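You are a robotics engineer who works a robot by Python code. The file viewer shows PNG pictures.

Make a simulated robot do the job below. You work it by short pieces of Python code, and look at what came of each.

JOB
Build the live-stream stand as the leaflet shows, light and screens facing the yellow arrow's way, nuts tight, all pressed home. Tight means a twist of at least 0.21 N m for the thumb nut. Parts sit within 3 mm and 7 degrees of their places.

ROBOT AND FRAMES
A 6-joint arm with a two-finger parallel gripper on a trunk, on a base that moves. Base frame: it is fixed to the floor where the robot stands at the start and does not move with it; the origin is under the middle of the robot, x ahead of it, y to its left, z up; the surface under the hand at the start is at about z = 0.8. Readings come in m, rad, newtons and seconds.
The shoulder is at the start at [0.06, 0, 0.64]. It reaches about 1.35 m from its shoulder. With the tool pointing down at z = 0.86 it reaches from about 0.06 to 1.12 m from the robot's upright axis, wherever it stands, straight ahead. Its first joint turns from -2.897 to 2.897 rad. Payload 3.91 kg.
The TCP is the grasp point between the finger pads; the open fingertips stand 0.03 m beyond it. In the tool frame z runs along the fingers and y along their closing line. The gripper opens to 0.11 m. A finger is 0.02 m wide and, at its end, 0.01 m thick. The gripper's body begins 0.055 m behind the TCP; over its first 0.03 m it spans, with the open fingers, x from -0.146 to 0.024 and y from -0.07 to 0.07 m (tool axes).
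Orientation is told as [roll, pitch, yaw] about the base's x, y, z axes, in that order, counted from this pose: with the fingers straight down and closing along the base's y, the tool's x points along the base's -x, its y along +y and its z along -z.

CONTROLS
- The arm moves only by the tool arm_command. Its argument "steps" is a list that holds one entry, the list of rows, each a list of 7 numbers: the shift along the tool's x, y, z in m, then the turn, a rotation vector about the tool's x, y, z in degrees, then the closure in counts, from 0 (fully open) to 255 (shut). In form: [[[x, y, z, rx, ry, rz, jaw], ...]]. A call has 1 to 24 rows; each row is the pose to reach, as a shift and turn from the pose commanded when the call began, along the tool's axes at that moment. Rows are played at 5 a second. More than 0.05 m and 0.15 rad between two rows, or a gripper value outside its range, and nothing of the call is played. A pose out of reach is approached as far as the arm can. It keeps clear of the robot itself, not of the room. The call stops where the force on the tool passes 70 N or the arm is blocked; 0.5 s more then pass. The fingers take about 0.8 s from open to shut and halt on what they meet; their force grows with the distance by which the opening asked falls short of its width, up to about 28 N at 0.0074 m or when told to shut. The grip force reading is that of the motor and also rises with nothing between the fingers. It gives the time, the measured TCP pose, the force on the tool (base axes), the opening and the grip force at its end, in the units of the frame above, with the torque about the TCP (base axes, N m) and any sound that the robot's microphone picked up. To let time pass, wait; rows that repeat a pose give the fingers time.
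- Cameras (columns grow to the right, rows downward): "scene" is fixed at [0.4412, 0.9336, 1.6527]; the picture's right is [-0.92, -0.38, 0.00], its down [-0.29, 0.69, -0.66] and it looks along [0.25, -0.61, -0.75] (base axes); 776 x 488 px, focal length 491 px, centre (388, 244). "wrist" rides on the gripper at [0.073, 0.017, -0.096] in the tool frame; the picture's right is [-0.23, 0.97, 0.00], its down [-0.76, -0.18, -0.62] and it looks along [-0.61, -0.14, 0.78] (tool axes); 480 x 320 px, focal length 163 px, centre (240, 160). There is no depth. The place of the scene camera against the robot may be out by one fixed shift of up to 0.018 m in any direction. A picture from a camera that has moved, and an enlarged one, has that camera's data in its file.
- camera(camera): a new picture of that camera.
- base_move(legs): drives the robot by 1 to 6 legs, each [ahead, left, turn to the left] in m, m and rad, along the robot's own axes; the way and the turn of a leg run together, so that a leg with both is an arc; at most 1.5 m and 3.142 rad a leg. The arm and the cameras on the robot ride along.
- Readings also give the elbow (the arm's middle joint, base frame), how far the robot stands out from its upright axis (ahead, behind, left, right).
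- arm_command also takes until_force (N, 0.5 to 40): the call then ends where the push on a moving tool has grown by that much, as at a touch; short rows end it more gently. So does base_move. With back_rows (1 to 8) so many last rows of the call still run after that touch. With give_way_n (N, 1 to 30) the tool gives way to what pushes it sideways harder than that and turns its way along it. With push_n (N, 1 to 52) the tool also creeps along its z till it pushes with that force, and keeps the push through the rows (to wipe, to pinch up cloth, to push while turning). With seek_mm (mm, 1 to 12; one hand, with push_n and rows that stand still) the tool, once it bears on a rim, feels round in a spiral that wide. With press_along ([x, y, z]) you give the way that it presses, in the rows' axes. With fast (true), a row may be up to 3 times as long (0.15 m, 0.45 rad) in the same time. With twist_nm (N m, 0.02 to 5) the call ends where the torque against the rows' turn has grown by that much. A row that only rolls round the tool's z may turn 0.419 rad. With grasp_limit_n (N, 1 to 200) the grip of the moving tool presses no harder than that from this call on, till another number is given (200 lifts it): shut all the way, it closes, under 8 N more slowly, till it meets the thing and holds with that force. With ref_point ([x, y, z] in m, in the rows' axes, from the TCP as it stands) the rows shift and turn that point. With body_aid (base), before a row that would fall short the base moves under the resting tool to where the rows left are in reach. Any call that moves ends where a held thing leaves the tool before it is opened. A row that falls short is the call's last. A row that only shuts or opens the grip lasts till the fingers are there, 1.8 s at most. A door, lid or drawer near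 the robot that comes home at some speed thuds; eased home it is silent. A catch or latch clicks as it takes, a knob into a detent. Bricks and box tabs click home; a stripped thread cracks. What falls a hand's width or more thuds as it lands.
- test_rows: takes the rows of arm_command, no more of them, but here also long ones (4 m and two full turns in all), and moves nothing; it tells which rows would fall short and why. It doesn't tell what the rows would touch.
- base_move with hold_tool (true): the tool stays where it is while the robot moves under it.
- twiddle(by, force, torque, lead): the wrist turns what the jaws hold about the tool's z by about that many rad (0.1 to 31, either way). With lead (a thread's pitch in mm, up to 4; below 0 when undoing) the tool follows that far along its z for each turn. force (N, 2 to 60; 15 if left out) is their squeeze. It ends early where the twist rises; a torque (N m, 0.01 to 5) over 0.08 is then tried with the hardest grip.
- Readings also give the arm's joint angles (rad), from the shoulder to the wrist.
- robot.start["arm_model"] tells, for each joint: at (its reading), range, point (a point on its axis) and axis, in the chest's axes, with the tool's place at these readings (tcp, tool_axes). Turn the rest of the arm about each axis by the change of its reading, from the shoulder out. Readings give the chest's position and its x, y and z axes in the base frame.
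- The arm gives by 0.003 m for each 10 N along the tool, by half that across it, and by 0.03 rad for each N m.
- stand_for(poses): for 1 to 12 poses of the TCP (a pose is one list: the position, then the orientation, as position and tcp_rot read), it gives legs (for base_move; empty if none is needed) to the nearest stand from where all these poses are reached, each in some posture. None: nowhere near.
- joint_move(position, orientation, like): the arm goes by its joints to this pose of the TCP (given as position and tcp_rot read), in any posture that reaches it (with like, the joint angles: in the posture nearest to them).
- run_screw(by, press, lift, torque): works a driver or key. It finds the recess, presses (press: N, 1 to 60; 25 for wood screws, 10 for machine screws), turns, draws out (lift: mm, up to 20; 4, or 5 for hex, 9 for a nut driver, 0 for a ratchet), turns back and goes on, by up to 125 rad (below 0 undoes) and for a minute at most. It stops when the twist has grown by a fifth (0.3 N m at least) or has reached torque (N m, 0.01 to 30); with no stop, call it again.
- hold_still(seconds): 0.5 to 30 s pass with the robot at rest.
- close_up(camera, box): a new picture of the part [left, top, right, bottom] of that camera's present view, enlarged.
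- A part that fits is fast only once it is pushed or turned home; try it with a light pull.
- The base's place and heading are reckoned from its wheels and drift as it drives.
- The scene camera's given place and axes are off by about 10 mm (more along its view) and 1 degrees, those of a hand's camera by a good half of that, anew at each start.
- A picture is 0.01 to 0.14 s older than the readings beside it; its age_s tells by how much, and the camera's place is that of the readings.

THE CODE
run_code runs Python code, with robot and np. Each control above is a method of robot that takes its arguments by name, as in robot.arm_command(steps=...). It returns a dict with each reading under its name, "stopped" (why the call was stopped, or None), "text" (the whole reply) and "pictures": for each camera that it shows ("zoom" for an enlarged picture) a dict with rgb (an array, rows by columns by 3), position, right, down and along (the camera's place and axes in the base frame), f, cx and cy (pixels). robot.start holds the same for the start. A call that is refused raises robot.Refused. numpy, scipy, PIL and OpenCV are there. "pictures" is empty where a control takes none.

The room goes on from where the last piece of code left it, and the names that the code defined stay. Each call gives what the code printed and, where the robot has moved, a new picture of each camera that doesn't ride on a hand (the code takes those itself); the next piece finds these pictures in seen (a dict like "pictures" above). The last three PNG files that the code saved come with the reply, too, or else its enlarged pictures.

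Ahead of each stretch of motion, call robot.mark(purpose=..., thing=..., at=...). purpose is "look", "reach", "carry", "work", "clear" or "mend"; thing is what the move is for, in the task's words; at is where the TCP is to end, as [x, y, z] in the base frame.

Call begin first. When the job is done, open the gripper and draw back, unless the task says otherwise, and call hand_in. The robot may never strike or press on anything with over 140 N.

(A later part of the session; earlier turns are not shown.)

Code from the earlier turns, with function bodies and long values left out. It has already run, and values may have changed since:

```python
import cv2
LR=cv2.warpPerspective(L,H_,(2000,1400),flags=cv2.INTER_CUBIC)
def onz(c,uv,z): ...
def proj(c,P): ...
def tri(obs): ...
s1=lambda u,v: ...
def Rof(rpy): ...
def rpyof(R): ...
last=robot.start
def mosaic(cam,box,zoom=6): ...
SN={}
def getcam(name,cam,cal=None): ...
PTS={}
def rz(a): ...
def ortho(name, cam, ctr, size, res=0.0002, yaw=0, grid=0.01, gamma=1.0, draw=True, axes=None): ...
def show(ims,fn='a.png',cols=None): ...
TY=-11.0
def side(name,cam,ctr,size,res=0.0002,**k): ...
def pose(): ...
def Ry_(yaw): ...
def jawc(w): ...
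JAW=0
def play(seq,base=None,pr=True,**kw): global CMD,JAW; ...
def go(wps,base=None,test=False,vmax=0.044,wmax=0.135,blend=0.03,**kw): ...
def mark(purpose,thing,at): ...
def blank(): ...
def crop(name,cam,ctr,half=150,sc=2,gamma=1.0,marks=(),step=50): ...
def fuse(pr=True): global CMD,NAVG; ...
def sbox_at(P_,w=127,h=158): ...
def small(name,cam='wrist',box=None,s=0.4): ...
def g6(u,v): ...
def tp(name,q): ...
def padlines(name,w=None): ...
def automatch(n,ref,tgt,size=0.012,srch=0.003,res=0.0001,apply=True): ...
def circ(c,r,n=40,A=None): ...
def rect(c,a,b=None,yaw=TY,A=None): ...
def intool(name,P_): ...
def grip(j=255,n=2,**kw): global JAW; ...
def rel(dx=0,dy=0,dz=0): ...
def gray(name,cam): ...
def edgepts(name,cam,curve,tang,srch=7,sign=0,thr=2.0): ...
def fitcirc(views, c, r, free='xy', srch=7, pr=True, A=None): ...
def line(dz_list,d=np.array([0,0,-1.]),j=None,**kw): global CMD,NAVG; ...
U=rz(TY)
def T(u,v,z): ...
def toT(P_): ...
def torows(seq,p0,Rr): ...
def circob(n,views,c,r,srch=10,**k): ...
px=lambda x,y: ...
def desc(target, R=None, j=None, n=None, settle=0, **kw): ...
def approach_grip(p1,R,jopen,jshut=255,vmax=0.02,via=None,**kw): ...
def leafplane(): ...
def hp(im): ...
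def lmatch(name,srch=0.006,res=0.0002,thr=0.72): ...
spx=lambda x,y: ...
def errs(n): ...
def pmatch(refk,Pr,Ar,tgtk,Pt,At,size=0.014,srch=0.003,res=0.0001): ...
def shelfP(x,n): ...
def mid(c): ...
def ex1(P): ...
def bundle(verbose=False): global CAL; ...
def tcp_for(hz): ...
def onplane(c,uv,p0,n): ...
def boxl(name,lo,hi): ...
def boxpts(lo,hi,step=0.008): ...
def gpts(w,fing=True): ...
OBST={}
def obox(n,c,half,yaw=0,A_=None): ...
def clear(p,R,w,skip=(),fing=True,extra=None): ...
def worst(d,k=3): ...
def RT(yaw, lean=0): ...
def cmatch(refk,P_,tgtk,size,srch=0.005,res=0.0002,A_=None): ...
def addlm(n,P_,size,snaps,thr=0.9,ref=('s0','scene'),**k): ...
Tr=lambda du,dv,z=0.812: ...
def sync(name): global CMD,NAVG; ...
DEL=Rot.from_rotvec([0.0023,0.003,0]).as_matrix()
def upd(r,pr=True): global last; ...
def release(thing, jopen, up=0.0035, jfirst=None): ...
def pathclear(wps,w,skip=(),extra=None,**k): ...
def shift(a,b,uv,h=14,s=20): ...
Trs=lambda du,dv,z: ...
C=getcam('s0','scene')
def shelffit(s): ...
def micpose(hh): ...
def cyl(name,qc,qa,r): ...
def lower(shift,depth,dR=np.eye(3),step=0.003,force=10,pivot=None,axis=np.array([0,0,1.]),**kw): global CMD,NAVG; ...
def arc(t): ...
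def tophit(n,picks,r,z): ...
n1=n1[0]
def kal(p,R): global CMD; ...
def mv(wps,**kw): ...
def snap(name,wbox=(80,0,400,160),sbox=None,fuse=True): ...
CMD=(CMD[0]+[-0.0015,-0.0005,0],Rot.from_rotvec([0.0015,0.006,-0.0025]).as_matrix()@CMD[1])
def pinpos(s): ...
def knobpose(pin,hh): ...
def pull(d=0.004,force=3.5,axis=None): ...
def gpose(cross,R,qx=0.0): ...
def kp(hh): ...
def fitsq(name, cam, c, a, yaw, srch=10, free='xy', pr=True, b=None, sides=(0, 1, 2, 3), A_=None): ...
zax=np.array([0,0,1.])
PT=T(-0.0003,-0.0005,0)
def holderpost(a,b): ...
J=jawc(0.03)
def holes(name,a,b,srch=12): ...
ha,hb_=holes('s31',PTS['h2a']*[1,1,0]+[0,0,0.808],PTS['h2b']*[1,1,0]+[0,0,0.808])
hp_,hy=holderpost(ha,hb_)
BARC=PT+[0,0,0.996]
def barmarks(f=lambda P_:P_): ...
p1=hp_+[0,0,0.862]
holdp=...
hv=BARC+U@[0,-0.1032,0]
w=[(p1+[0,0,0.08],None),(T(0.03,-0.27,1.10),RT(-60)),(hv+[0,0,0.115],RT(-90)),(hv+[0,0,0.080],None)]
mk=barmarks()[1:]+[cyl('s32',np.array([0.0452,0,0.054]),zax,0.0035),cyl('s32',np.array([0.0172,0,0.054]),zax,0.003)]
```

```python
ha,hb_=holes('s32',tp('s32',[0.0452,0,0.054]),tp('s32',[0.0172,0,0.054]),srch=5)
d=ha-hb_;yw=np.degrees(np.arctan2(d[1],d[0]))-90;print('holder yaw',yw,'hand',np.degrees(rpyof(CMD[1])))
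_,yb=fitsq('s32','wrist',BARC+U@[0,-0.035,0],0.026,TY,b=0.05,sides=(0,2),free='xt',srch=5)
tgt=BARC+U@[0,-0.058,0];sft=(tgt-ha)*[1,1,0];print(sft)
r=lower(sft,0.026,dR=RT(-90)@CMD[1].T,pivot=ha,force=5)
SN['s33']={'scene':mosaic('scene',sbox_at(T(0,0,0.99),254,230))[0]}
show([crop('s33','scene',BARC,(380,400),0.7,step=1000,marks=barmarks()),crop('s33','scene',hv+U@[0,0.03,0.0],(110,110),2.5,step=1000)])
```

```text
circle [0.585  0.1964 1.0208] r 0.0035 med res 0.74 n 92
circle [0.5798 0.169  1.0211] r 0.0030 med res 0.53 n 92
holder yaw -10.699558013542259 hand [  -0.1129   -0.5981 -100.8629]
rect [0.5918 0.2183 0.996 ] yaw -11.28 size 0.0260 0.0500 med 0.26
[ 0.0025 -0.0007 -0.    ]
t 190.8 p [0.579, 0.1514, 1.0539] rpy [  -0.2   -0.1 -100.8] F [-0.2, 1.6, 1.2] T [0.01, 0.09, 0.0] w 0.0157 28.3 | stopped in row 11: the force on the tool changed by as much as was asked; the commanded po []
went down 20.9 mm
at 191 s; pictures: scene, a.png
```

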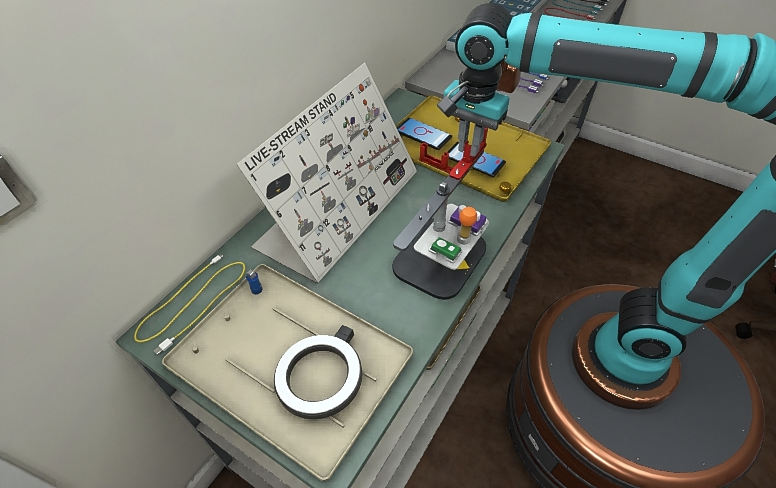

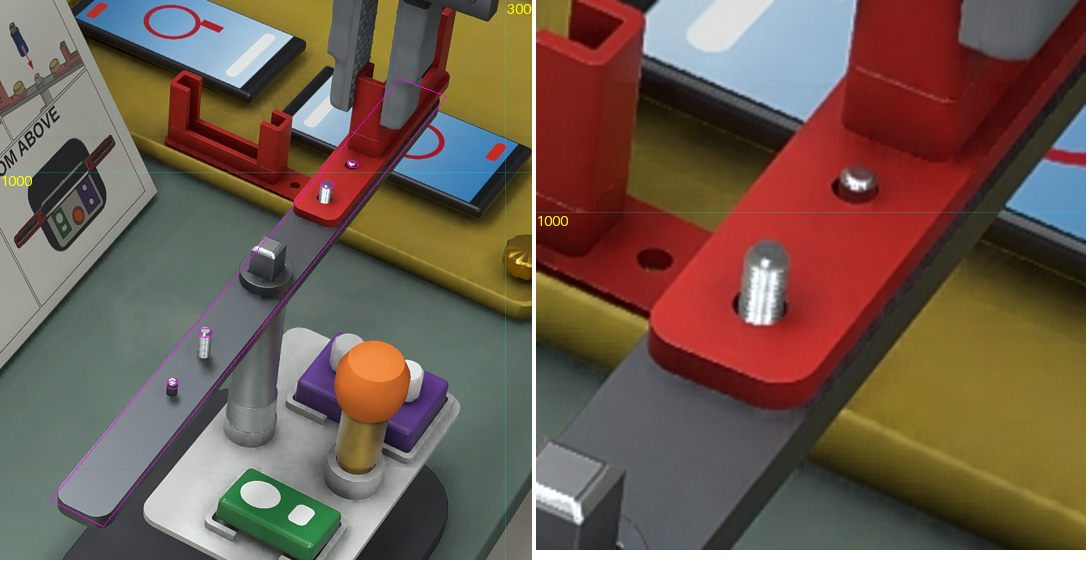

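```python
release('phone holder',jawc(0.03),up=0.0)
obox('holdR',(0,-0.136,1.02),(0.012,0.04,0.025))
hp_,hy=holderpost(PTS['h1a'],PTS['h1b']);print(toT(hp_),hy)
OBST['hold1']=(T(0.156,-0.2695,0.828),U@rz(hy),np.array([0.04,0.008,0.024]))
mark('reach','phone holder',hp_+[0,0,0.862]);J=jawc(0.03)
w=[(CMD[0]+[0,0,0.05],None),(T(0.09,-0.275,1.085),RT(-50),J),(hp_+[0,0,0.98],RT(-8)),(hp_+[0,0,0.895],RT(hy))]
pathclear(w,0.03);print(worst(clear(hp_+[0,0,0.862],RT(hy),0.03),4));mv(w)
snap('s34',wbox=(120,0,360,160),sbox=sbox_at(T(-0.0,0,0.98),254,230))
ha,hb_=holes('s34',PTS['h1a']*[1,1,0]+[0,0,0.808],PTS['h1b']*[1,1,0]+[0,0,0.808]);hp_,hy=holderpost(ha,hb_);print(toT(hp_),hy,np.linalg.norm(ha-hb_))
show([crop('s34','wrist',ha+U@[0.03,0,0],(300,380),0.7,marks=[circ(ha,0.0035),circ(hb_,0.003),rect(hp_+[0,0,0.852],0.0135,0.016,yaw=TY+hy)]),crop('s34','scene',BARC,(380,400),0.8,step=1000,marks=barmarks())])
```

```text
[ 0.1225 -0.2679  0.    ] -2.7024550931626816
16 [('holdR', 3, 0), ('leaflet', 13, 15), ('hold1', 15, 15), ('bar', 32, 0)]
[('hold1', 7), ('leaflet', 12), ('phoneA', 15), ('rimL', 19)]
t 196.0 p [0.6697, -0.0339, 0.8959] rpy [  0.5   0.1 -13.8] F [0.3, -1.2, 1.2] T [-0.01, -0.01, 0.02] w 0.0307 0.1 | None []
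read-cmd [ 1.6 -0.6  0.9] [ 8.2  0.  -0.9]
cam-cmd [ 0.8 -0.4 -1.4] [-0.2  1.2 -0.9]
circle [ 0.6247 -0.0209  0.808 ] r 0.0035 med res 0.56 n 92
circle [ 0.6518 -0.0277  0.808 ] r 0.0030 med res 0.50 n 92
[ 0.1227 -0.2664  0.    ] -3.077112728834175 0.028001707997737532
at 196 s; pictures: scene, a.png
```

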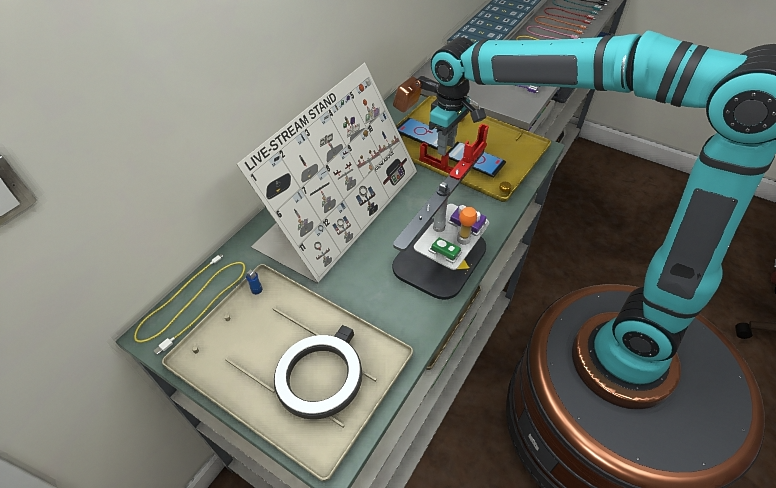

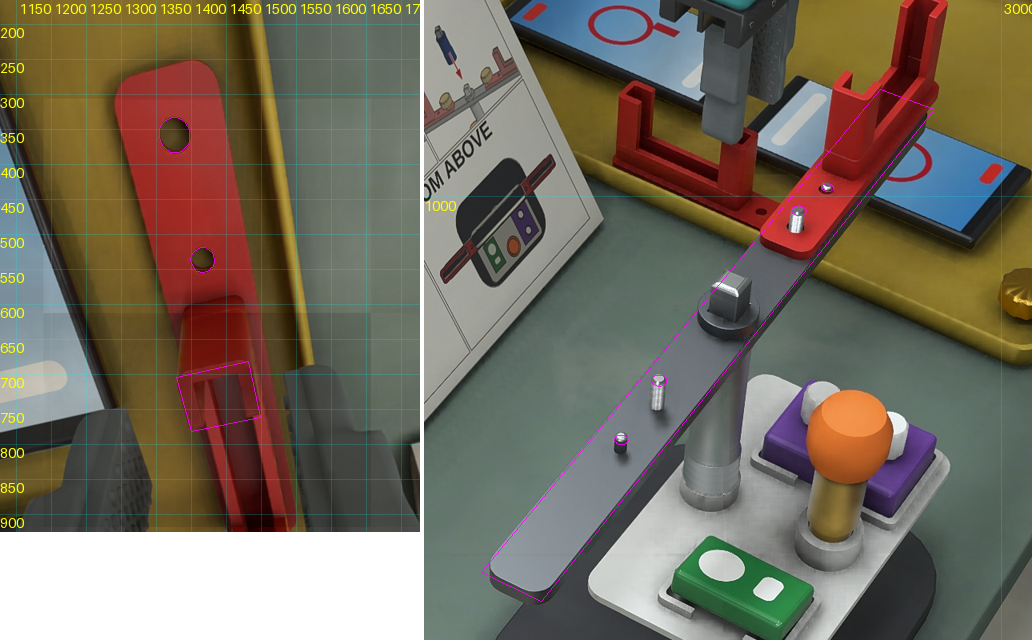

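```python
p1=hp_+[0,0,0.862]
approach_grip(p1,RT(hy),J,via=p1+[0,0,0.02],vmax=0.015)
assert 0.012<last['gripper_width']<0.018
OBST.pop('hold1')
def barfit(s):
    # tilt of the bar from its two ends and edges in the scene picture
    o=[(P_,shift('s31',s,proj(C,P_),h,24)) for P_,h in ((BARC+U@[0,0.16,0],26),(BARC+U@[0,0.086,0.004],12),(BARC+U@[0,0.058,0.01],12),(BARC+[0,0,0.02],18))];print([x[1] for x in o]);return o
barfit('s34')
hv=BARC+U@[0,0.1032,0]
mark('carry','phone holder',hv+[0,0,0.059])
w=[(p1+[0,0,0.17],None),(T(0.075,-0.16,1.13),RT(20)),(T(0.02,0.08,1.13),RT(90)),(hv+[0,0,0.11],None),(hv+[0,0,0.081],None)]
pathclear(w,0.016,extra=holdp,skip=('table','rimL'));mv(w)
snap('s35',wbox=(160,0,320,160),sbox=sbox_at(hv,127,158))
mk=barmarks()[1:]+[cyl('s35',np.array([0.0452,0,0.054]),zax,0.0035),cyl('s35',np.array([0.0172,0,0.054]),zax,0.003)]
show([crop('s35','wrist',(1390,400),(220,330),1.0,marks=mk),crop('s35','scene',hv+U@[0,-0.02,0.02],(150,160),2.0,marks=mk)])
```

```text
t 197.9 p [0.6679, -0.0316, 0.861] rpy [  0.1  -0.1 -13.6] F [-0.6, -0.2, 0.2] T [-0.03, 0.0, -0.02] w 0.0156 28.1 | None ['mean force: [-0.07, 0.17, 0.13]']
[(-0.7, -1.0, 1.0), (0.0, -0.7, 0.99), (0.0, -0.3, 0.97), (0.0, -0.3, 0.99)]
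20 [('bar', 10, 19), ('leaflet', 12, 0), ('holdR', 21, 7), ('phoneA', 21, 0)]
t 203.1 p [0.616, 0.3551, 1.0743] rpy [ 0.   0.1 79.2] F [-0.8, -1.0, 0.1] T [-0.01, 0.04, -0.02] w 0.0156 27.9 | None []
read-cmd [-2.3  1.2 -2.7] [-2.   0.4  3.2]
cam-cmd [-0.   0.7 -0.7] [-1.9  2.  -1.5]
at 203 s; pictures: scene, a.png
```

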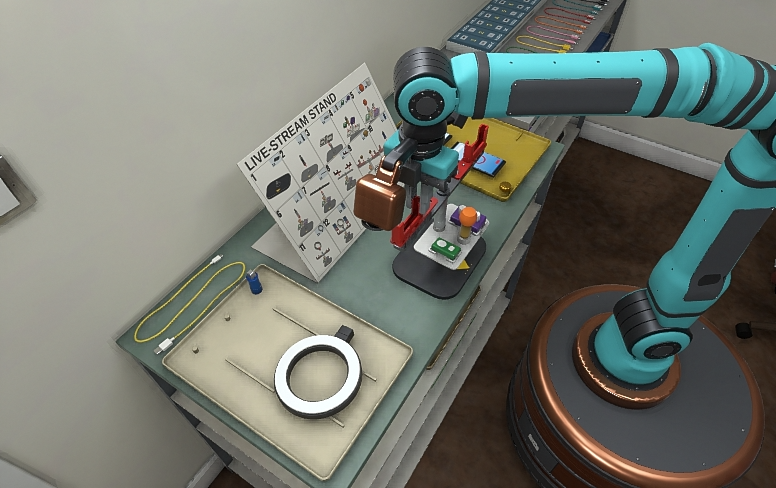

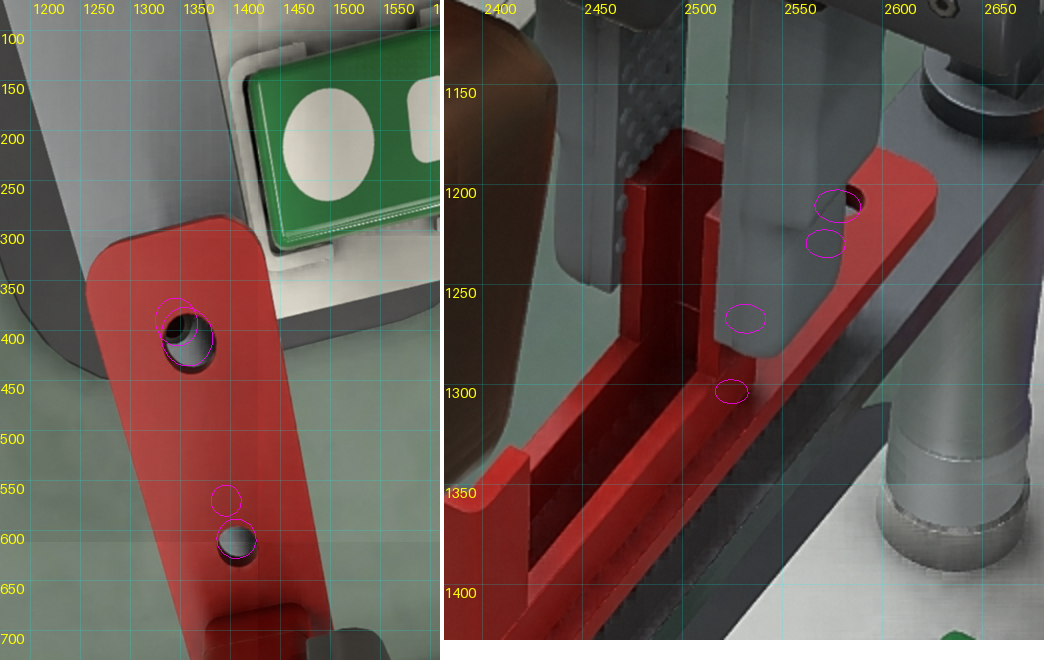

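```python
W=getcam('s35','wrist');zt=tp('s35',[0.0452,0,0.054])[2]
ha,_=fitcirc([('s35','wrist',-180,180)],onz(W,(1359,414),zt),0.0035,'xy',srch=3);hb_,_=fitcirc([('s35','wrist',-180,180)],onz(W,(1407,616),zt),0.003,'xy',srch=3)
bc,yb=fitsq('s35','wrist',BARC+U@[0,0.033,0],0.026,TY,b=0.04,sides=(0,2),free='xt',srch=6)
print(toT(ha),toT(hb_),toT(bc),toT(BARC+U@[0,0.058,0]))
st_=BARC+U@[toT(bc)[0]-toT(BARC)[0],0.058,0.0145]
show(crop('s35','wrist',(1355,405),(45,45),6,gamma=0.6,step=10,marks=[circ(st_,0.002),circ(st_-[0,0,0.001],0.003),circ(ha,0.0035)]))
```

```text
circle [0.6078 0.3115 1.0207] r 0.0035 med res 0.93 n 92
circle [0.6134 0.3394 1.0207] r 0.0030 med res 0.67 n 92
rect [0.6056 0.285  0.996 ] yaw -10.90 size 0.0260 0.0400 med 0.31
[-0.0025  0.0591  1.0207] [-0.0022  0.0875  1.0207] [0.0004 0.0326 0.996 ] [-0.0003  0.0575  0.996 ]
at 203 s; pictures: a.png
```

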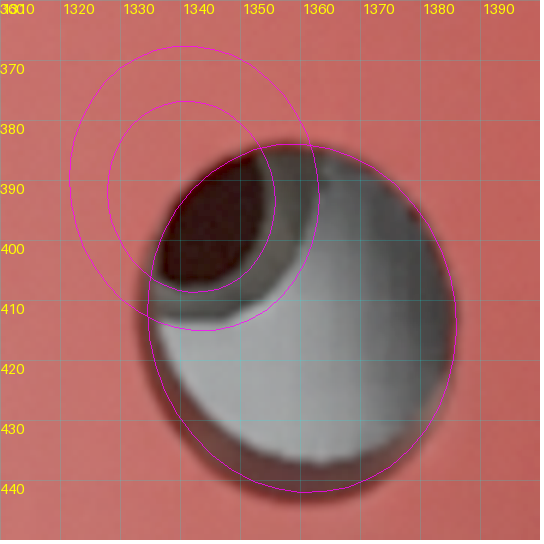

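```python
r=lower(U@[0.0029,-0.0018,0],0.026,dR=RT(90.3)@CMD[1].T,pivot=ha,force=5)
snap('s36',wbox=(160,0,320,160),sbox=sbox_at(T(0,0,0.99),254,230),fuse=False)
n2=tri([(C,np.array(s1(677,276))*6),(getcam('s1','wrist'),(556,1066))]);print(toT(n2[0]),n2[1])
show([crop('s36','wrist',(1390,480),(150,230),0.9),side('s0','scene',n1-[0,0,0.009],(0.05,0.05),res=0.00012,grid=0.005,gamma=0.8),cv2.resize(LR[562:642,1480:1580],None,fx=4,fy=4,interpolation=cv2.INTER_CUBIC)])
```

```text
t 205.0 p [0.6188, 0.3528, 1.0672] rpy [ 0.1  0.1 79.2] F [0.8, 1.6, -0.2] T [0.09, -0.01, -0.01] w 0.0156 28.2 | stopped in row 7: the force on the tool changed by as much as was asked; the commanded pos []
went down 7.5 mm
[ 0.1888 -0.4817  0.8143] [0.0001 0.0001]
at 205 s; pictures: scene, a.png
```

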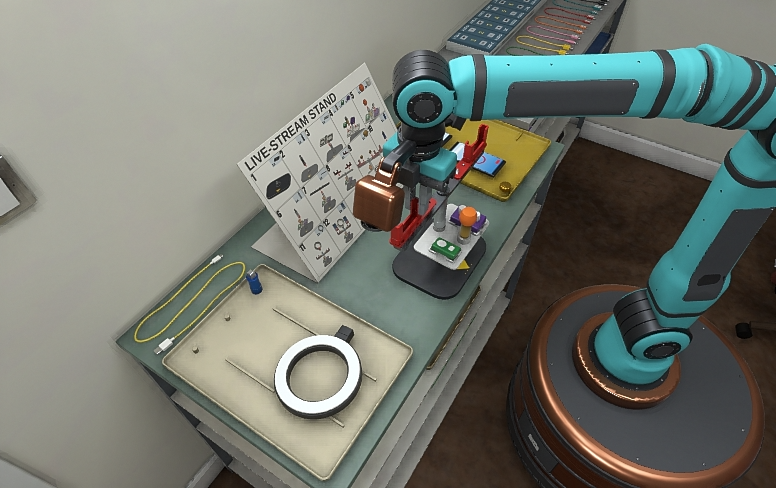

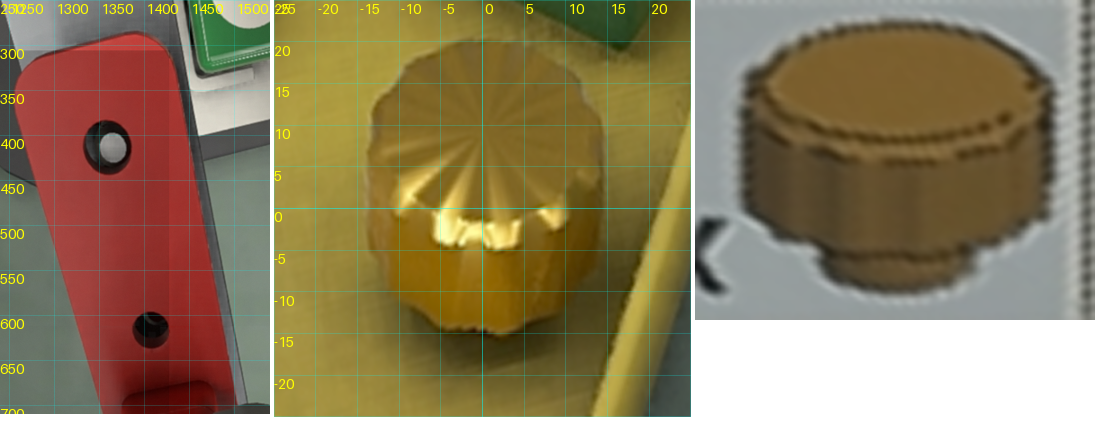

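```python
r=lower(U@[-0.0006,0.0005,0],0.018,force=6)
snap('s37',wbox=(160,0,320,160),sbox=sbox_at(T(0,0,0.99),254,230),fuse=False)
show([crop('s37','wrist',(1390,480),(150,230),0.9),crop('s37','scene',BARC,(380,400),0.7,step=1000,marks=barmarks())])
```

```text
t 207.4 p [0.6183, 0.3528, 1.0533] rpy [ 0.   0.1 79.2] F [0.2, 0.0, 2.7] T [0.04, -0.05, 0.04] w 0.0156 28.4 | stopped in row 9: the force on the tool changed by as much as was asked; the commanded pos []
went down 13.9 mm
at 207 s; pictures: scene, a.png
```

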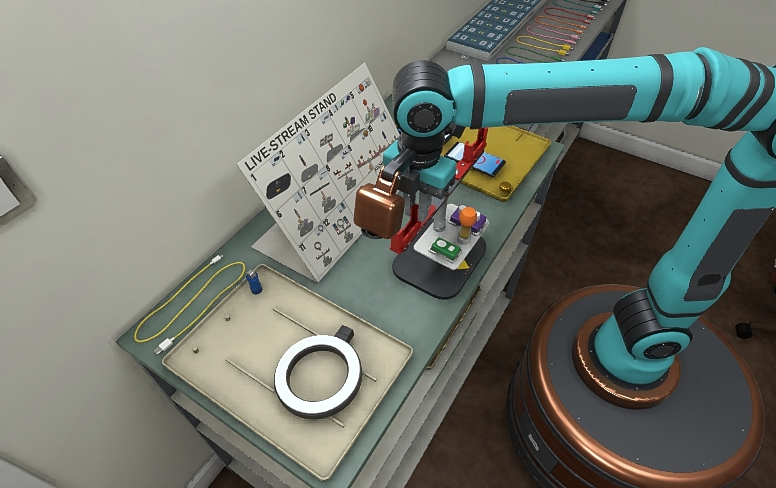

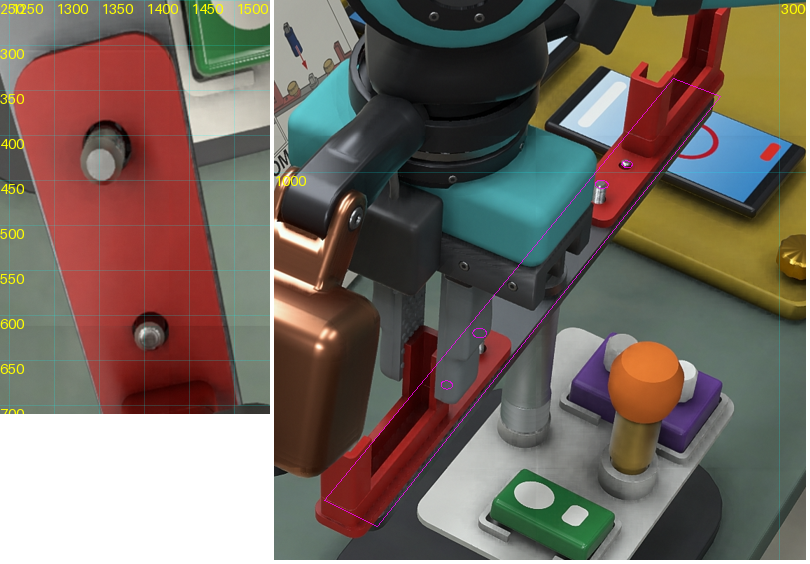

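```python
c2=getcam('s3','wrist');c0=getcam('s0','wrist')
for uv in (np.array([290+620/12,90+330/12])*6,np.array([290+490/12,90+328/12])*6,np.array([290+330/12,90+168/12])*6,np.array([290+930/12,90+590/12])*6):
    print(np.round(intool('s0',onplane(c0,uv,tp('s0',[0.01,0,0]),SN['s0']['Rt'][:,0]))-[0,0.0549,0],4))
release('phone holder',jawc(0.03),up=0.001)
obox('holdL',(0,0.136,1.02),(0.012,0.04,0.025))
n1=np.r_[n1[:2],0.8218];J=jawc(0.038)
mark('reach','thumb nut',n1+[0,0,0.02])
w=[(CMD[0]+[0,0,0.06],None),(T(-0.07,-0.12,1.12),RT(20),J),(n1+[0,0.0,0.25],RT(0)),(n1+[0,0,0.048],None)]
pathclear(w,0.038);mv(w)
snap('s38',wbox=(160,0,320,160),sbox=sbox_at(T(-0.0,0,0.98),254,230))
barfit('s38')
show([crop('s38','wrist',n1,(150,150),2,marks=[circ(n1,0.014),n1]),crop('s38','scene',BARC,(380,400),0.8,step=1000,marks=barmarks())])
```

```text
[0.01   0.0148 0.001 ]
[0.01   0.0094 0.0039]
[0.01   0.0096 0.0278]
[ 0.01    0.0151 -0.0251]
21 [('holdL', 7, 0), ('rimL', 27, 20), ('bar', 33, 0), ('phoneA', 34, 20)]
t 214.1 p [0.5042, -0.0088, 0.8719] rpy [  0.   -0.5 -11.1] F [0.1, 0.0, -0.6] T [0.01, 0.02, 0.01] w 0.0378 0.1 | None []
read-cmd [ 0.1 -0.7  2.1] [-1.5 -7.9 -1. ]
cam-cmd [ 0.2 -0.4  0.6] [1.2 0.9 1.1]
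[(-23.0, -3.0, 0.24), (24.0, 24.0, 0.51), (0.0, 0.0, 0.92), (0.0, 0.0, 1.0)]
at 214 s; pictures: scene, a.png
```

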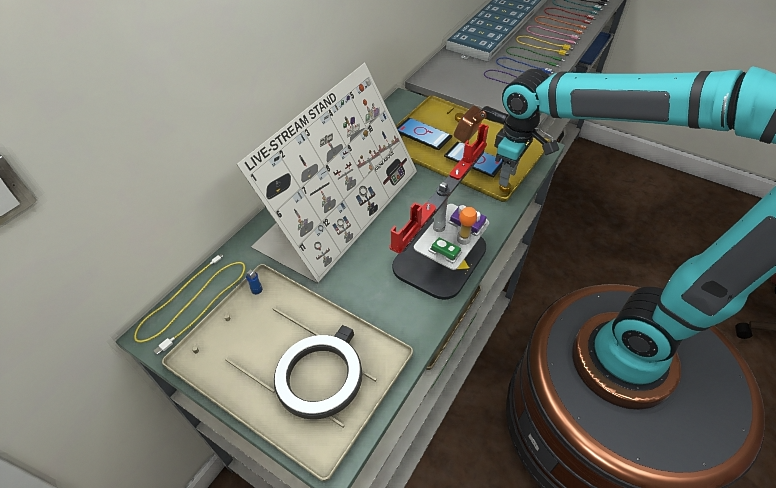

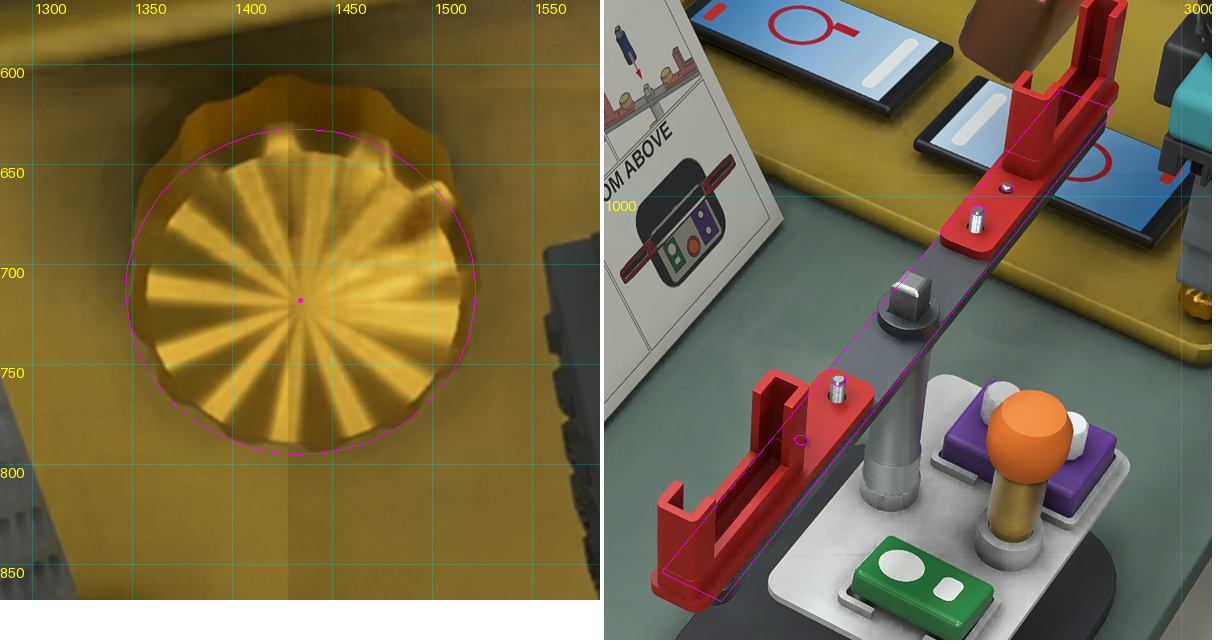

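```python
p1=np.r_[n1[:2],0.8412]
approach_grip(p1,RT(0),J,via=p1+[0,0,0.02],vmax=0.015)
assert 0.023<last['gripper_width']<0.030
SR=BARC+U@[0,-0.058,0.015];SL=BARC+U@[0.0002,0.058,0.015]
mark('carry','thumb nut',SR+[0,0,0.030])
nutp=boxpts([-0.014,-0.014,0.019],[0.014,0.014,0.038])
w=[(p1+[0,0,0.2],None),(T(-0.04,-0.2,1.11),None),(SR+[0,0,0.09],None),(SR+[0,0,0.0445],None)]
pathclear(w,0.028,extra=nutp,skip=('table','rimL'));mv(w)
snap('s39',wbox=(160,0,320,160),sbox=sbox_at(SR,127,79))
def nutmarks(s,S_): return [circ(S_,0.003),circ(S_-[0,0,0.0107],0.003),rect(BARC,0.026,0.33),circ(S_+U@[0,np.sign(toT(S_)[1])*0.028,-0.008],0.0025),cyl(s,np.array([0,0,0.0194]),zax,0.0125),cyl(s,np.array([0,0,0.0314]),zax,0.014),cyl(s,np.array([0,0,0.0374]),zax,0.007)]
mk=nutmarks('s39',SR)
show([crop('s39','wrist',SR+[0,0,0.008],(260,180),1.5,marks=mk),crop('s39','scene',SR+[0,0,0.005],(90,90),3,marks=mk)])
```

```text
t 215.9 p [0.5035, -0.0086, 0.84] rpy [ -0.3   0.2 -11.1] F [0.1, -0.8, -1.3] T [0.02, 0.01, -0.02] w 0.0269 28.0 | None ['mean force: [-0.15, 0.19, -0.01]']
14 [('holdR', 6, 13), ('bar', 8, 13), ('pole', 24, 13), ('phoneA', 25, 0)]
t 219.2 p [0.5897, 0.1974, 1.0543] rpy [  0.1   0.  -11. ] F [-0.1, 0.0, 0.6] T [0.01, -0.02, 0.02] w 0.0269 28.8 | None []
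read-cmd [ 2.2  1.7 -1.2] [ 1.  -0.2 -0. ]
cam-cmd [ 0.9  2.1 -1. ] [ 0.7  0.3 -0.6]
at 219 s; pictures: scene, a.png
```

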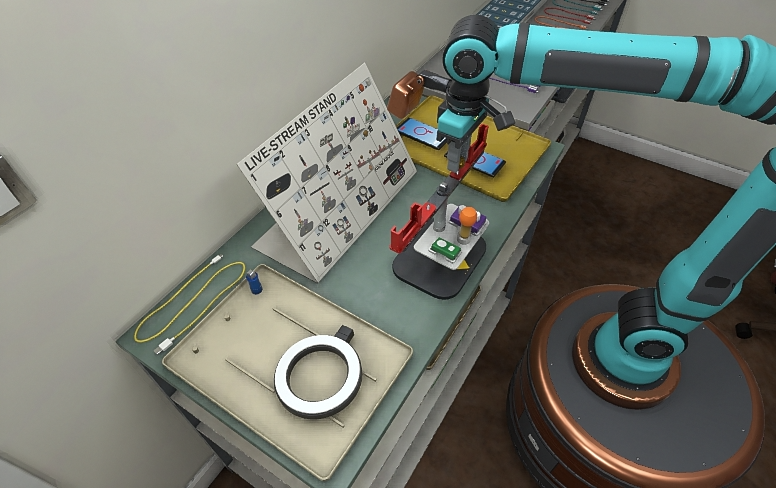

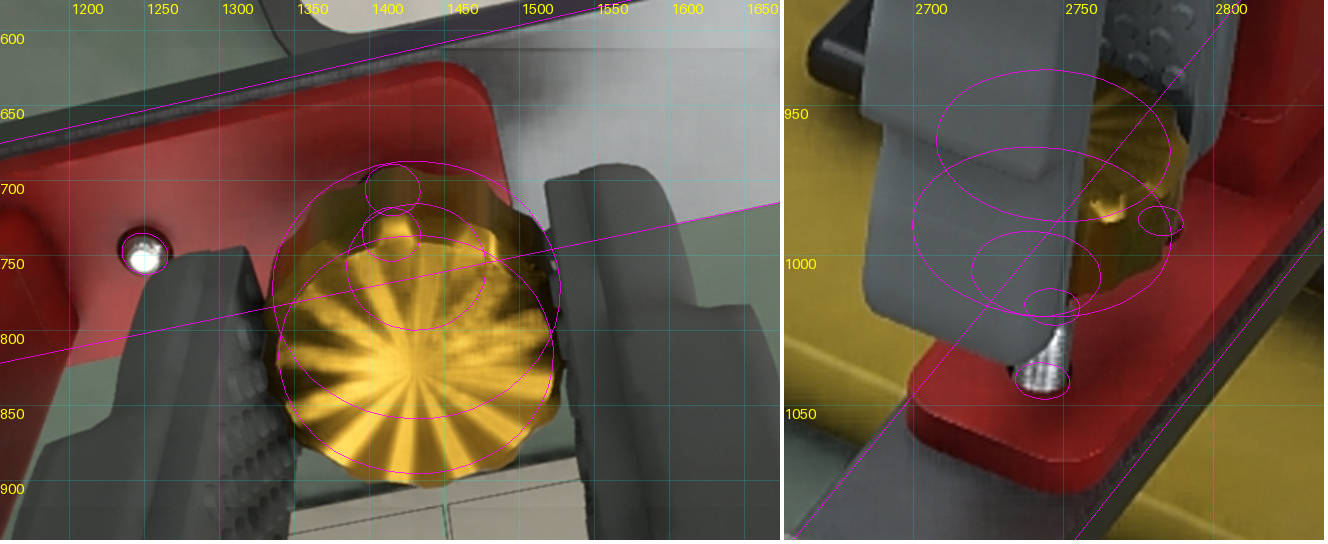

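```python
nb=tp('s39',[-0.0002,0,0.0365]);print(toT(nb),toT(SR))
r=lower((SR-nb)*[1,1,0]+U@[0.0002,0,0],0.019,dR=RT(0)@CMD[1].T,pivot=nb,force=4,step=0.002)
snap('s40',wbox=(160,0,320,160),sbox=sbox_at(SR,127,79),fuse=False)
mk=nutmarks('s40',SR)
show([crop('s40','wrist',SR+[0,0,0.008],(260,180),1.2,marks=mk),crop('s40','scene',SR+[0,0,0.0],(70,70),3,marks=mk)])
```

```text
[ 0.0013 -0.0561  1.0178] [-0.0003 -0.0585  1.011 ]
t 221.2 p [0.5867, 0.1938, 1.0458] rpy [  0.2   0.  -11. ] F [0.3, 1.0, 0.1] T [0.01, -0.03, -0.02] w 0.0269 28.1 | stopped in row 8: the force on the tool changed by as much as was asked; the commanded pos []
went down 8.5 mm
at 221 s; pictures: scene, a.png
```

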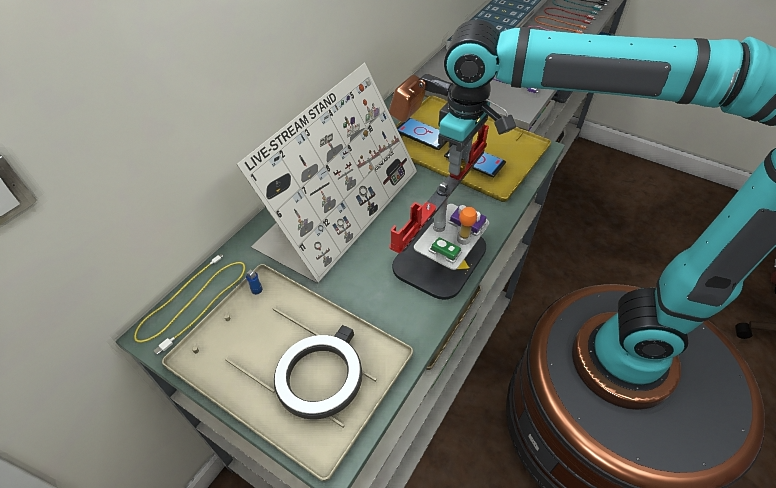

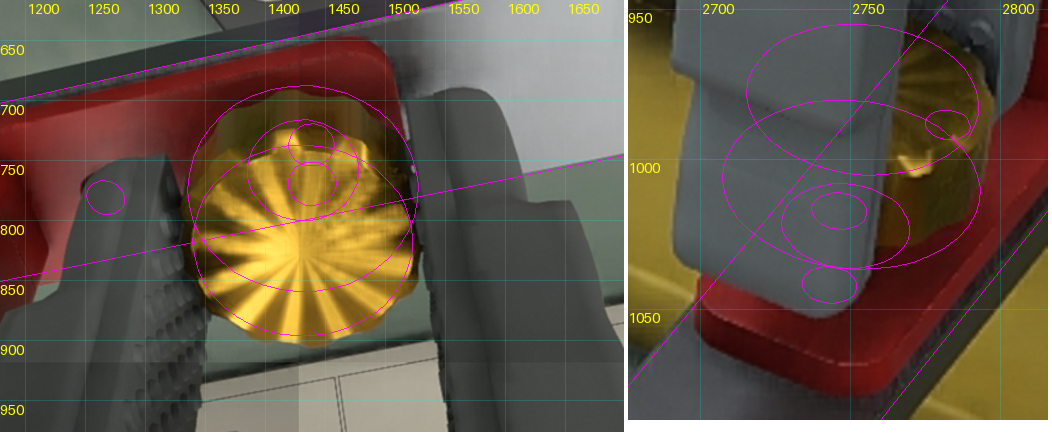

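```python
mark('work','thumb nut',SR+[0,0,0.026])
def roll(deg,n,**kw):
    global CMD
    r=upd(robot.arm_command(steps=[[[0,0,0,0,0,deg*(i+1)/n,JAW] for i in range(n)]],**kw))
    p,R=pose();CMD=(np.array([CMD[0][0],CMD[0][1],p[2]]),CMD[1]@DEL.T@rz(deg)@DEL if not r['stopped'] else R);return r
r=roll(147,8,push_n=4,twist_nm=0.2)
print(r['joint angles']);blank()
```

```text
t 223.6 p [0.5868, 0.1951, 1.0412] rpy [   0.2    0.  -158.3] F [3.3, 1.7, 1.7] T [0.09, -0.13, -0.01] w 0.0268 27.9 | None []
[-0.122, -0.161, 0.0, 1.787, -0.002, 1.511, 2.883]
at 224 s; pictures: scene, a.png
```

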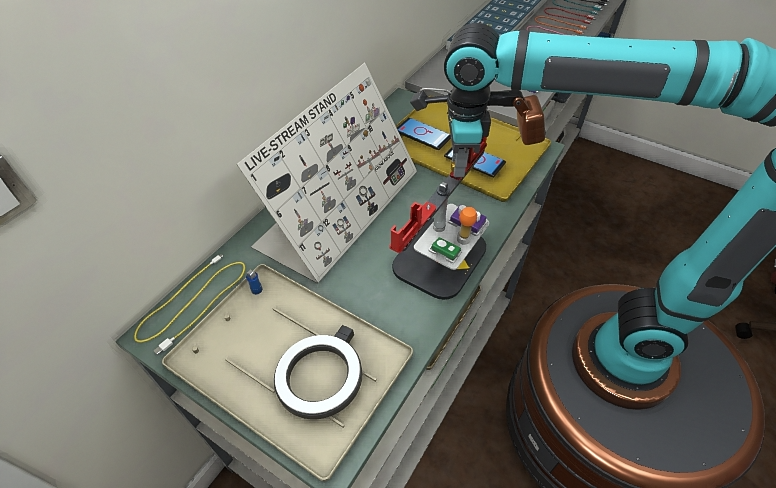

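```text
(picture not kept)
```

```python
snap('s41',wbox=(160,0,320,160),sbox=sbox_at(T(0,0,0.99),254,230),fuse=False)
def barchk(s,ref='s38'): print('bar ends',[shift(ref,s,proj(C,P_),h,24) for P_,h in ((BARC+U@[0,0.17,0.045],22),(BARC+[0,0,0.02],18),(BARC+U@[0,-0.17,0.045],16))])
barchk('s41')
mk=nutmarks('s41',SR)
show([crop('s41','wrist',SR+[0,0,0.008],(260,220),1.2,marks=mk),crop('s41','scene',SR+[0,0,0.0],(70,70),3.5)])
```

```text
bar ends [(0.0, -3.3, 1.0), (0.7, -0.7, 0.99), (0.0, -17.0, 0.77)]
at 224 s; pictures: a.png
```

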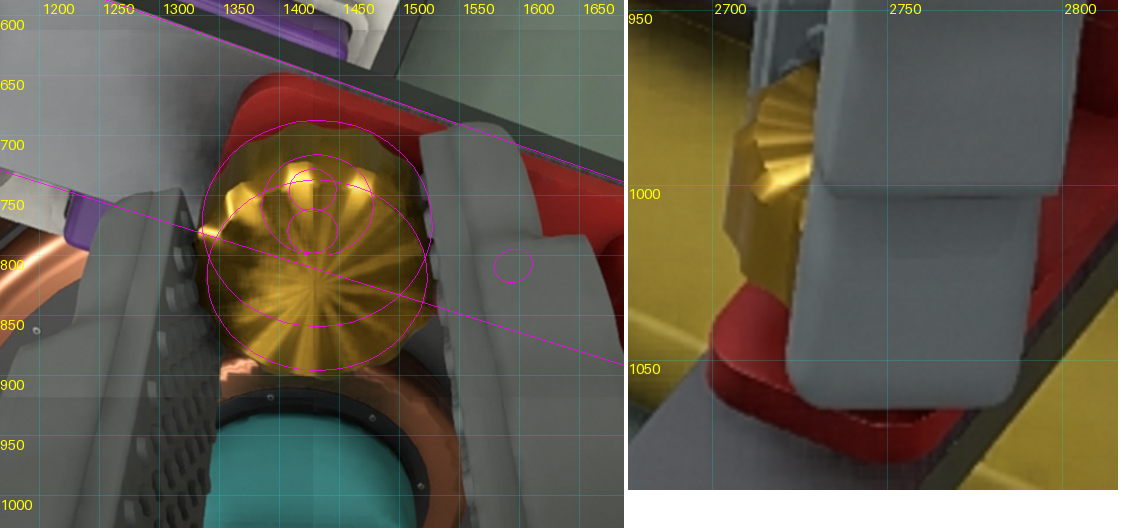

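```python
q=CMD[1].T@np.array([0.0005,0.00025,0])
r=upd(robot.arm_command(steps=[[[float(q[0]),float(q[1]),0,0,0,0,255]]*3],push_n=3))
r=upd(robot.twiddle(by=19.0,lead=1.25,torque=0.27,force=15));print(r['text'][-700:])
blank()
```

```text
t 224.3 p [0.587, 0.1951, 1.0412] rpy [   0.1   -0.3 -158.4] F [1.6, 0.8, 1.6] T [0.1, -0.06, 0.02] w 0.0268 28.1 | None ['mean force: [1.67, 1.3, 2.66]']
t 288.1 p [0.5877, 0.1953, 1.0397] rpy [   0.2    0.3 -138. ] F [-0.1, 1.2, 0.3] T [-0.01, -0.02, -0.02] w 0.0424 0.1 | None ['mean force: [-0.03, 0.17, 0.23]', 'fingers rolled: 18.5', 'strokes: 7']
t: 288.1
position: [0.5877, 0.1953, 1.0397]
tcp_rot: [0.004, 0.006, -2.409]
force: [-0.1, 1.2, 0.3]
mean force: [-0.03, 0.17, 0.23]
wrist_torque: [-0.01, -0.02, -0.02]
gripper_width: 0.0424
finger_force: 0.1
joint angles: [-0.122, -0.162, 0.0, 1.796, 0.0, 1.497, 2.529]
elbow: [0.0375, 0.1275, 1.232]
robot x, y, heading: [0.0286, 0.1374, -0.004]
stands out: [0.651, 0.305, 0.305, 0.305]
chest position: [0.0888, 0.1363, 0.639]
chest axes: [[1.0, -0.0023, -0.0022], [0.0023, 1.0, -0.0001], [0.0022, 0.0001, 1.0]]
fingers rolled: 18.5
strokes: 7
at 288 s; pictures: scene, a.png
```

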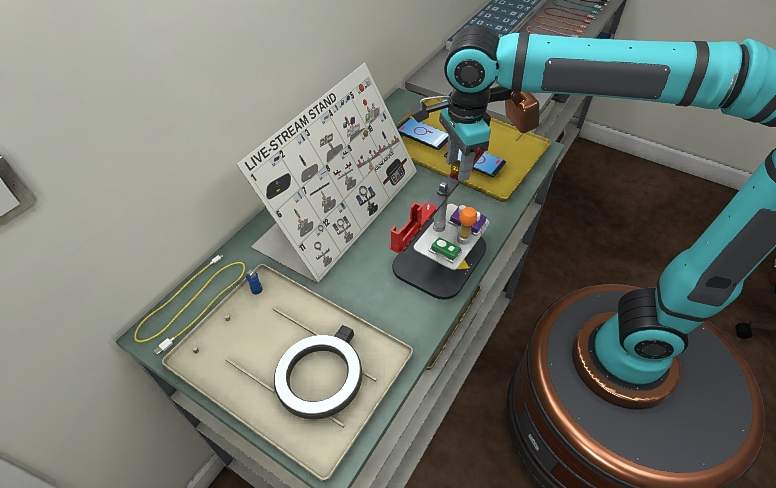

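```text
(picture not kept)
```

```python
CMD=pose();JAW=jawc(0.0424);PV=[0.001**2,0.002**2]
snap('s42',wbox=(160,0,320,160),sbox=sbox_at(T(0,0,0.99),254,230))
barchk('s42')
show([crop('s42','wrist',SR+[0,0,0.008],(260,220),1.2),side('s42','scene',SR+[0,0,-0.003],(0.06,0.06),res=0.00012,grid=0.005)])
```

```text
cam-cmd [-1.8 -0.9 -1.9] [ 0.6 -1.5 -0.5]
bar ends [(-0.3, -1.3, 1.0), (0.0, -0.3, 0.98), (24.0, -24.0, 0.21)]
at 288 s; pictures: a.png
```

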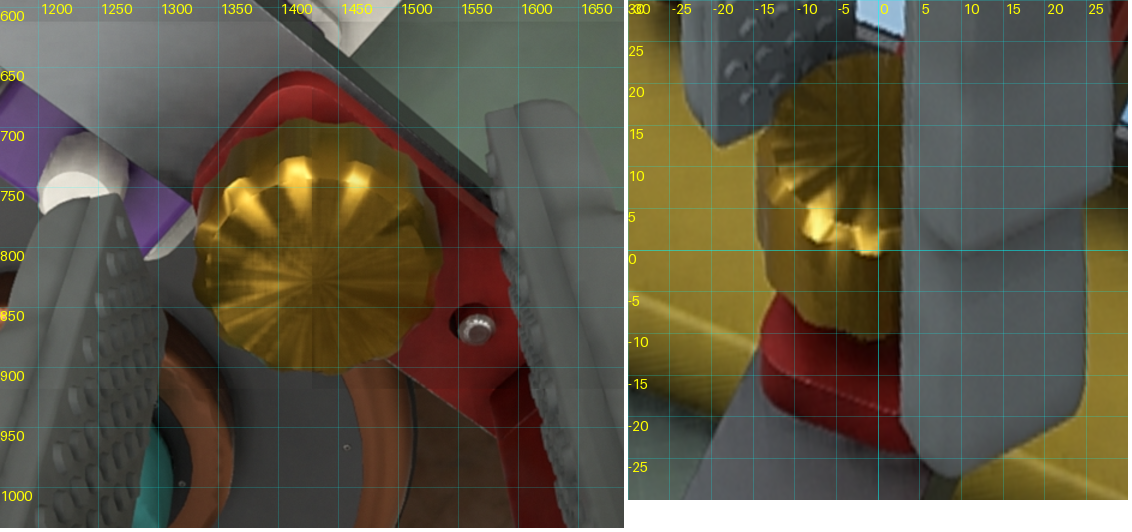

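```python
r=upd(robot.twiddle(by=25.0,lead=1.0,torque=0.27,force=15))
CMD=pose();JAW=jawc(r['gripper_width']);PV=[0.001**2,0.002**2]
snap('s43',wbox=(160,0,320,160),sbox=sbox_at(T(0,0,0.99),254,230))
barchk('s43')
show([crop('s43','wrist',SR+[0,0,0.008],(260,220),1.0),side('s43','scene',SR+[0,0,-0.003],(0.06,0.06),res=0.00014,grid=0.005)])
```

```text
t 330.4 p [0.5865, 0.1973, 1.0351] rpy [   0.4    0.1 -106.5] F [-0.5, -0.1, 0.1] T [0.0, -0.01, 0.02] w 0.0425 0.0 | the twist at the wrist rose to the torque asked for ['mean force: [0.16, -0.1, -0.03]', 'fingers rolled: 8.814', 'strokes: 5', 'stopped: the twist at the wrist rose to the torque asked for']
cam-cmd [ 1.2 -0.8  0.4] [ 2.9 -2.1 -1.2]
bar ends [(0.0, -1.7, 0.99), (0.0, 0.0, 0.89), (-24.0, 24.0, 0.34)]
at 330 s; pictures: scene, a.png
```

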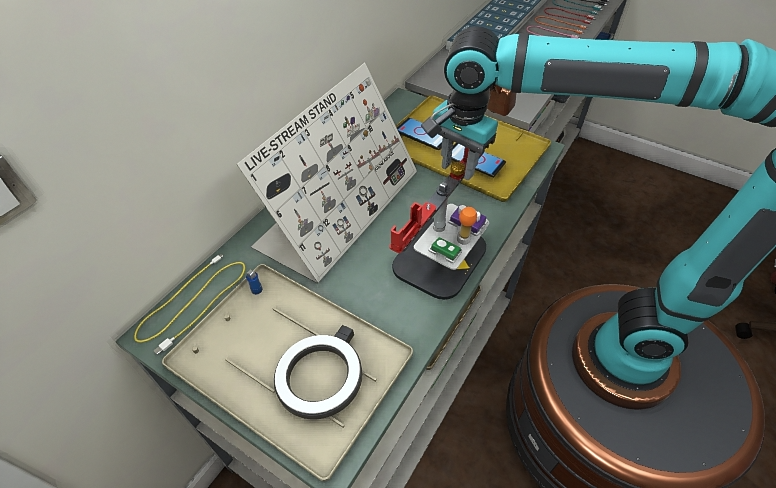

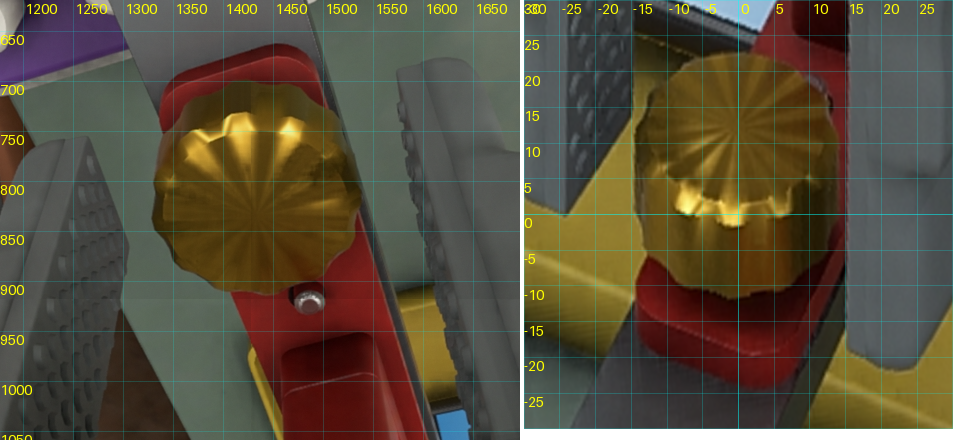

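```python
n2=onz(C,np.array(s1(677,276))*6,0.823);print(toT(n2));J=jawc(0.04)
mark('clear','thumb nut',CMD[0]+[0,0,0.06]);
obox('nutR',(0,-0.058,1.01),(0.014,0.014,0.01))
mark('reach','thumb nut',n2+[0,0,0.019])
w=[(CMD[0]+[0,0,0.075],None),(T(0.09,-0.28,1.10),RT(-60),J),(n2+[0,0.0,0.15],RT(-45)),(n2+[0,0,0.048],None)]
pathclear(w,0.04);mv(w)
snap('s44',wbox=(160,0,320,160),sbox=sbox_at(T(-0.0,0,0.98),254,230))
barchk('s44')
show([crop('s44','wrist',n2,(150,150),2,marks=[circ(n2,0.0125),n2]),crop('s44','scene',BARC,(380,400),0.8,step=1000,marks=barmarks())])
```

```text
[ 0.1839 -0.4704  0.823 ]
17 [('nutR', 5, 0), ('bar', 15, 0), ('holdR', 26, 0), ('pole', 35, 0)]
t 335.0 p [0.691, -0.2444, 0.8714] rpy [  0.3  -0.1 -56.1] F [-0.1, -0.3, 0.1] T [-0.04, -0.01, -0.01] w 0.0408 0.0 | None []
read-cmd [ 1.3 -0.6  0.4] [ 1.7 -6.1 -1.6]
cam-cmd [ 0.9 -0.2 -2.2] [ 1.7  2.3 -0.7]
bar ends [(0.0, -1.7, 1.0), (0.0, -0.7, 0.99), (4.0, 2.3, 0.99)]
at 335 s; pictures: scene, a.png
```

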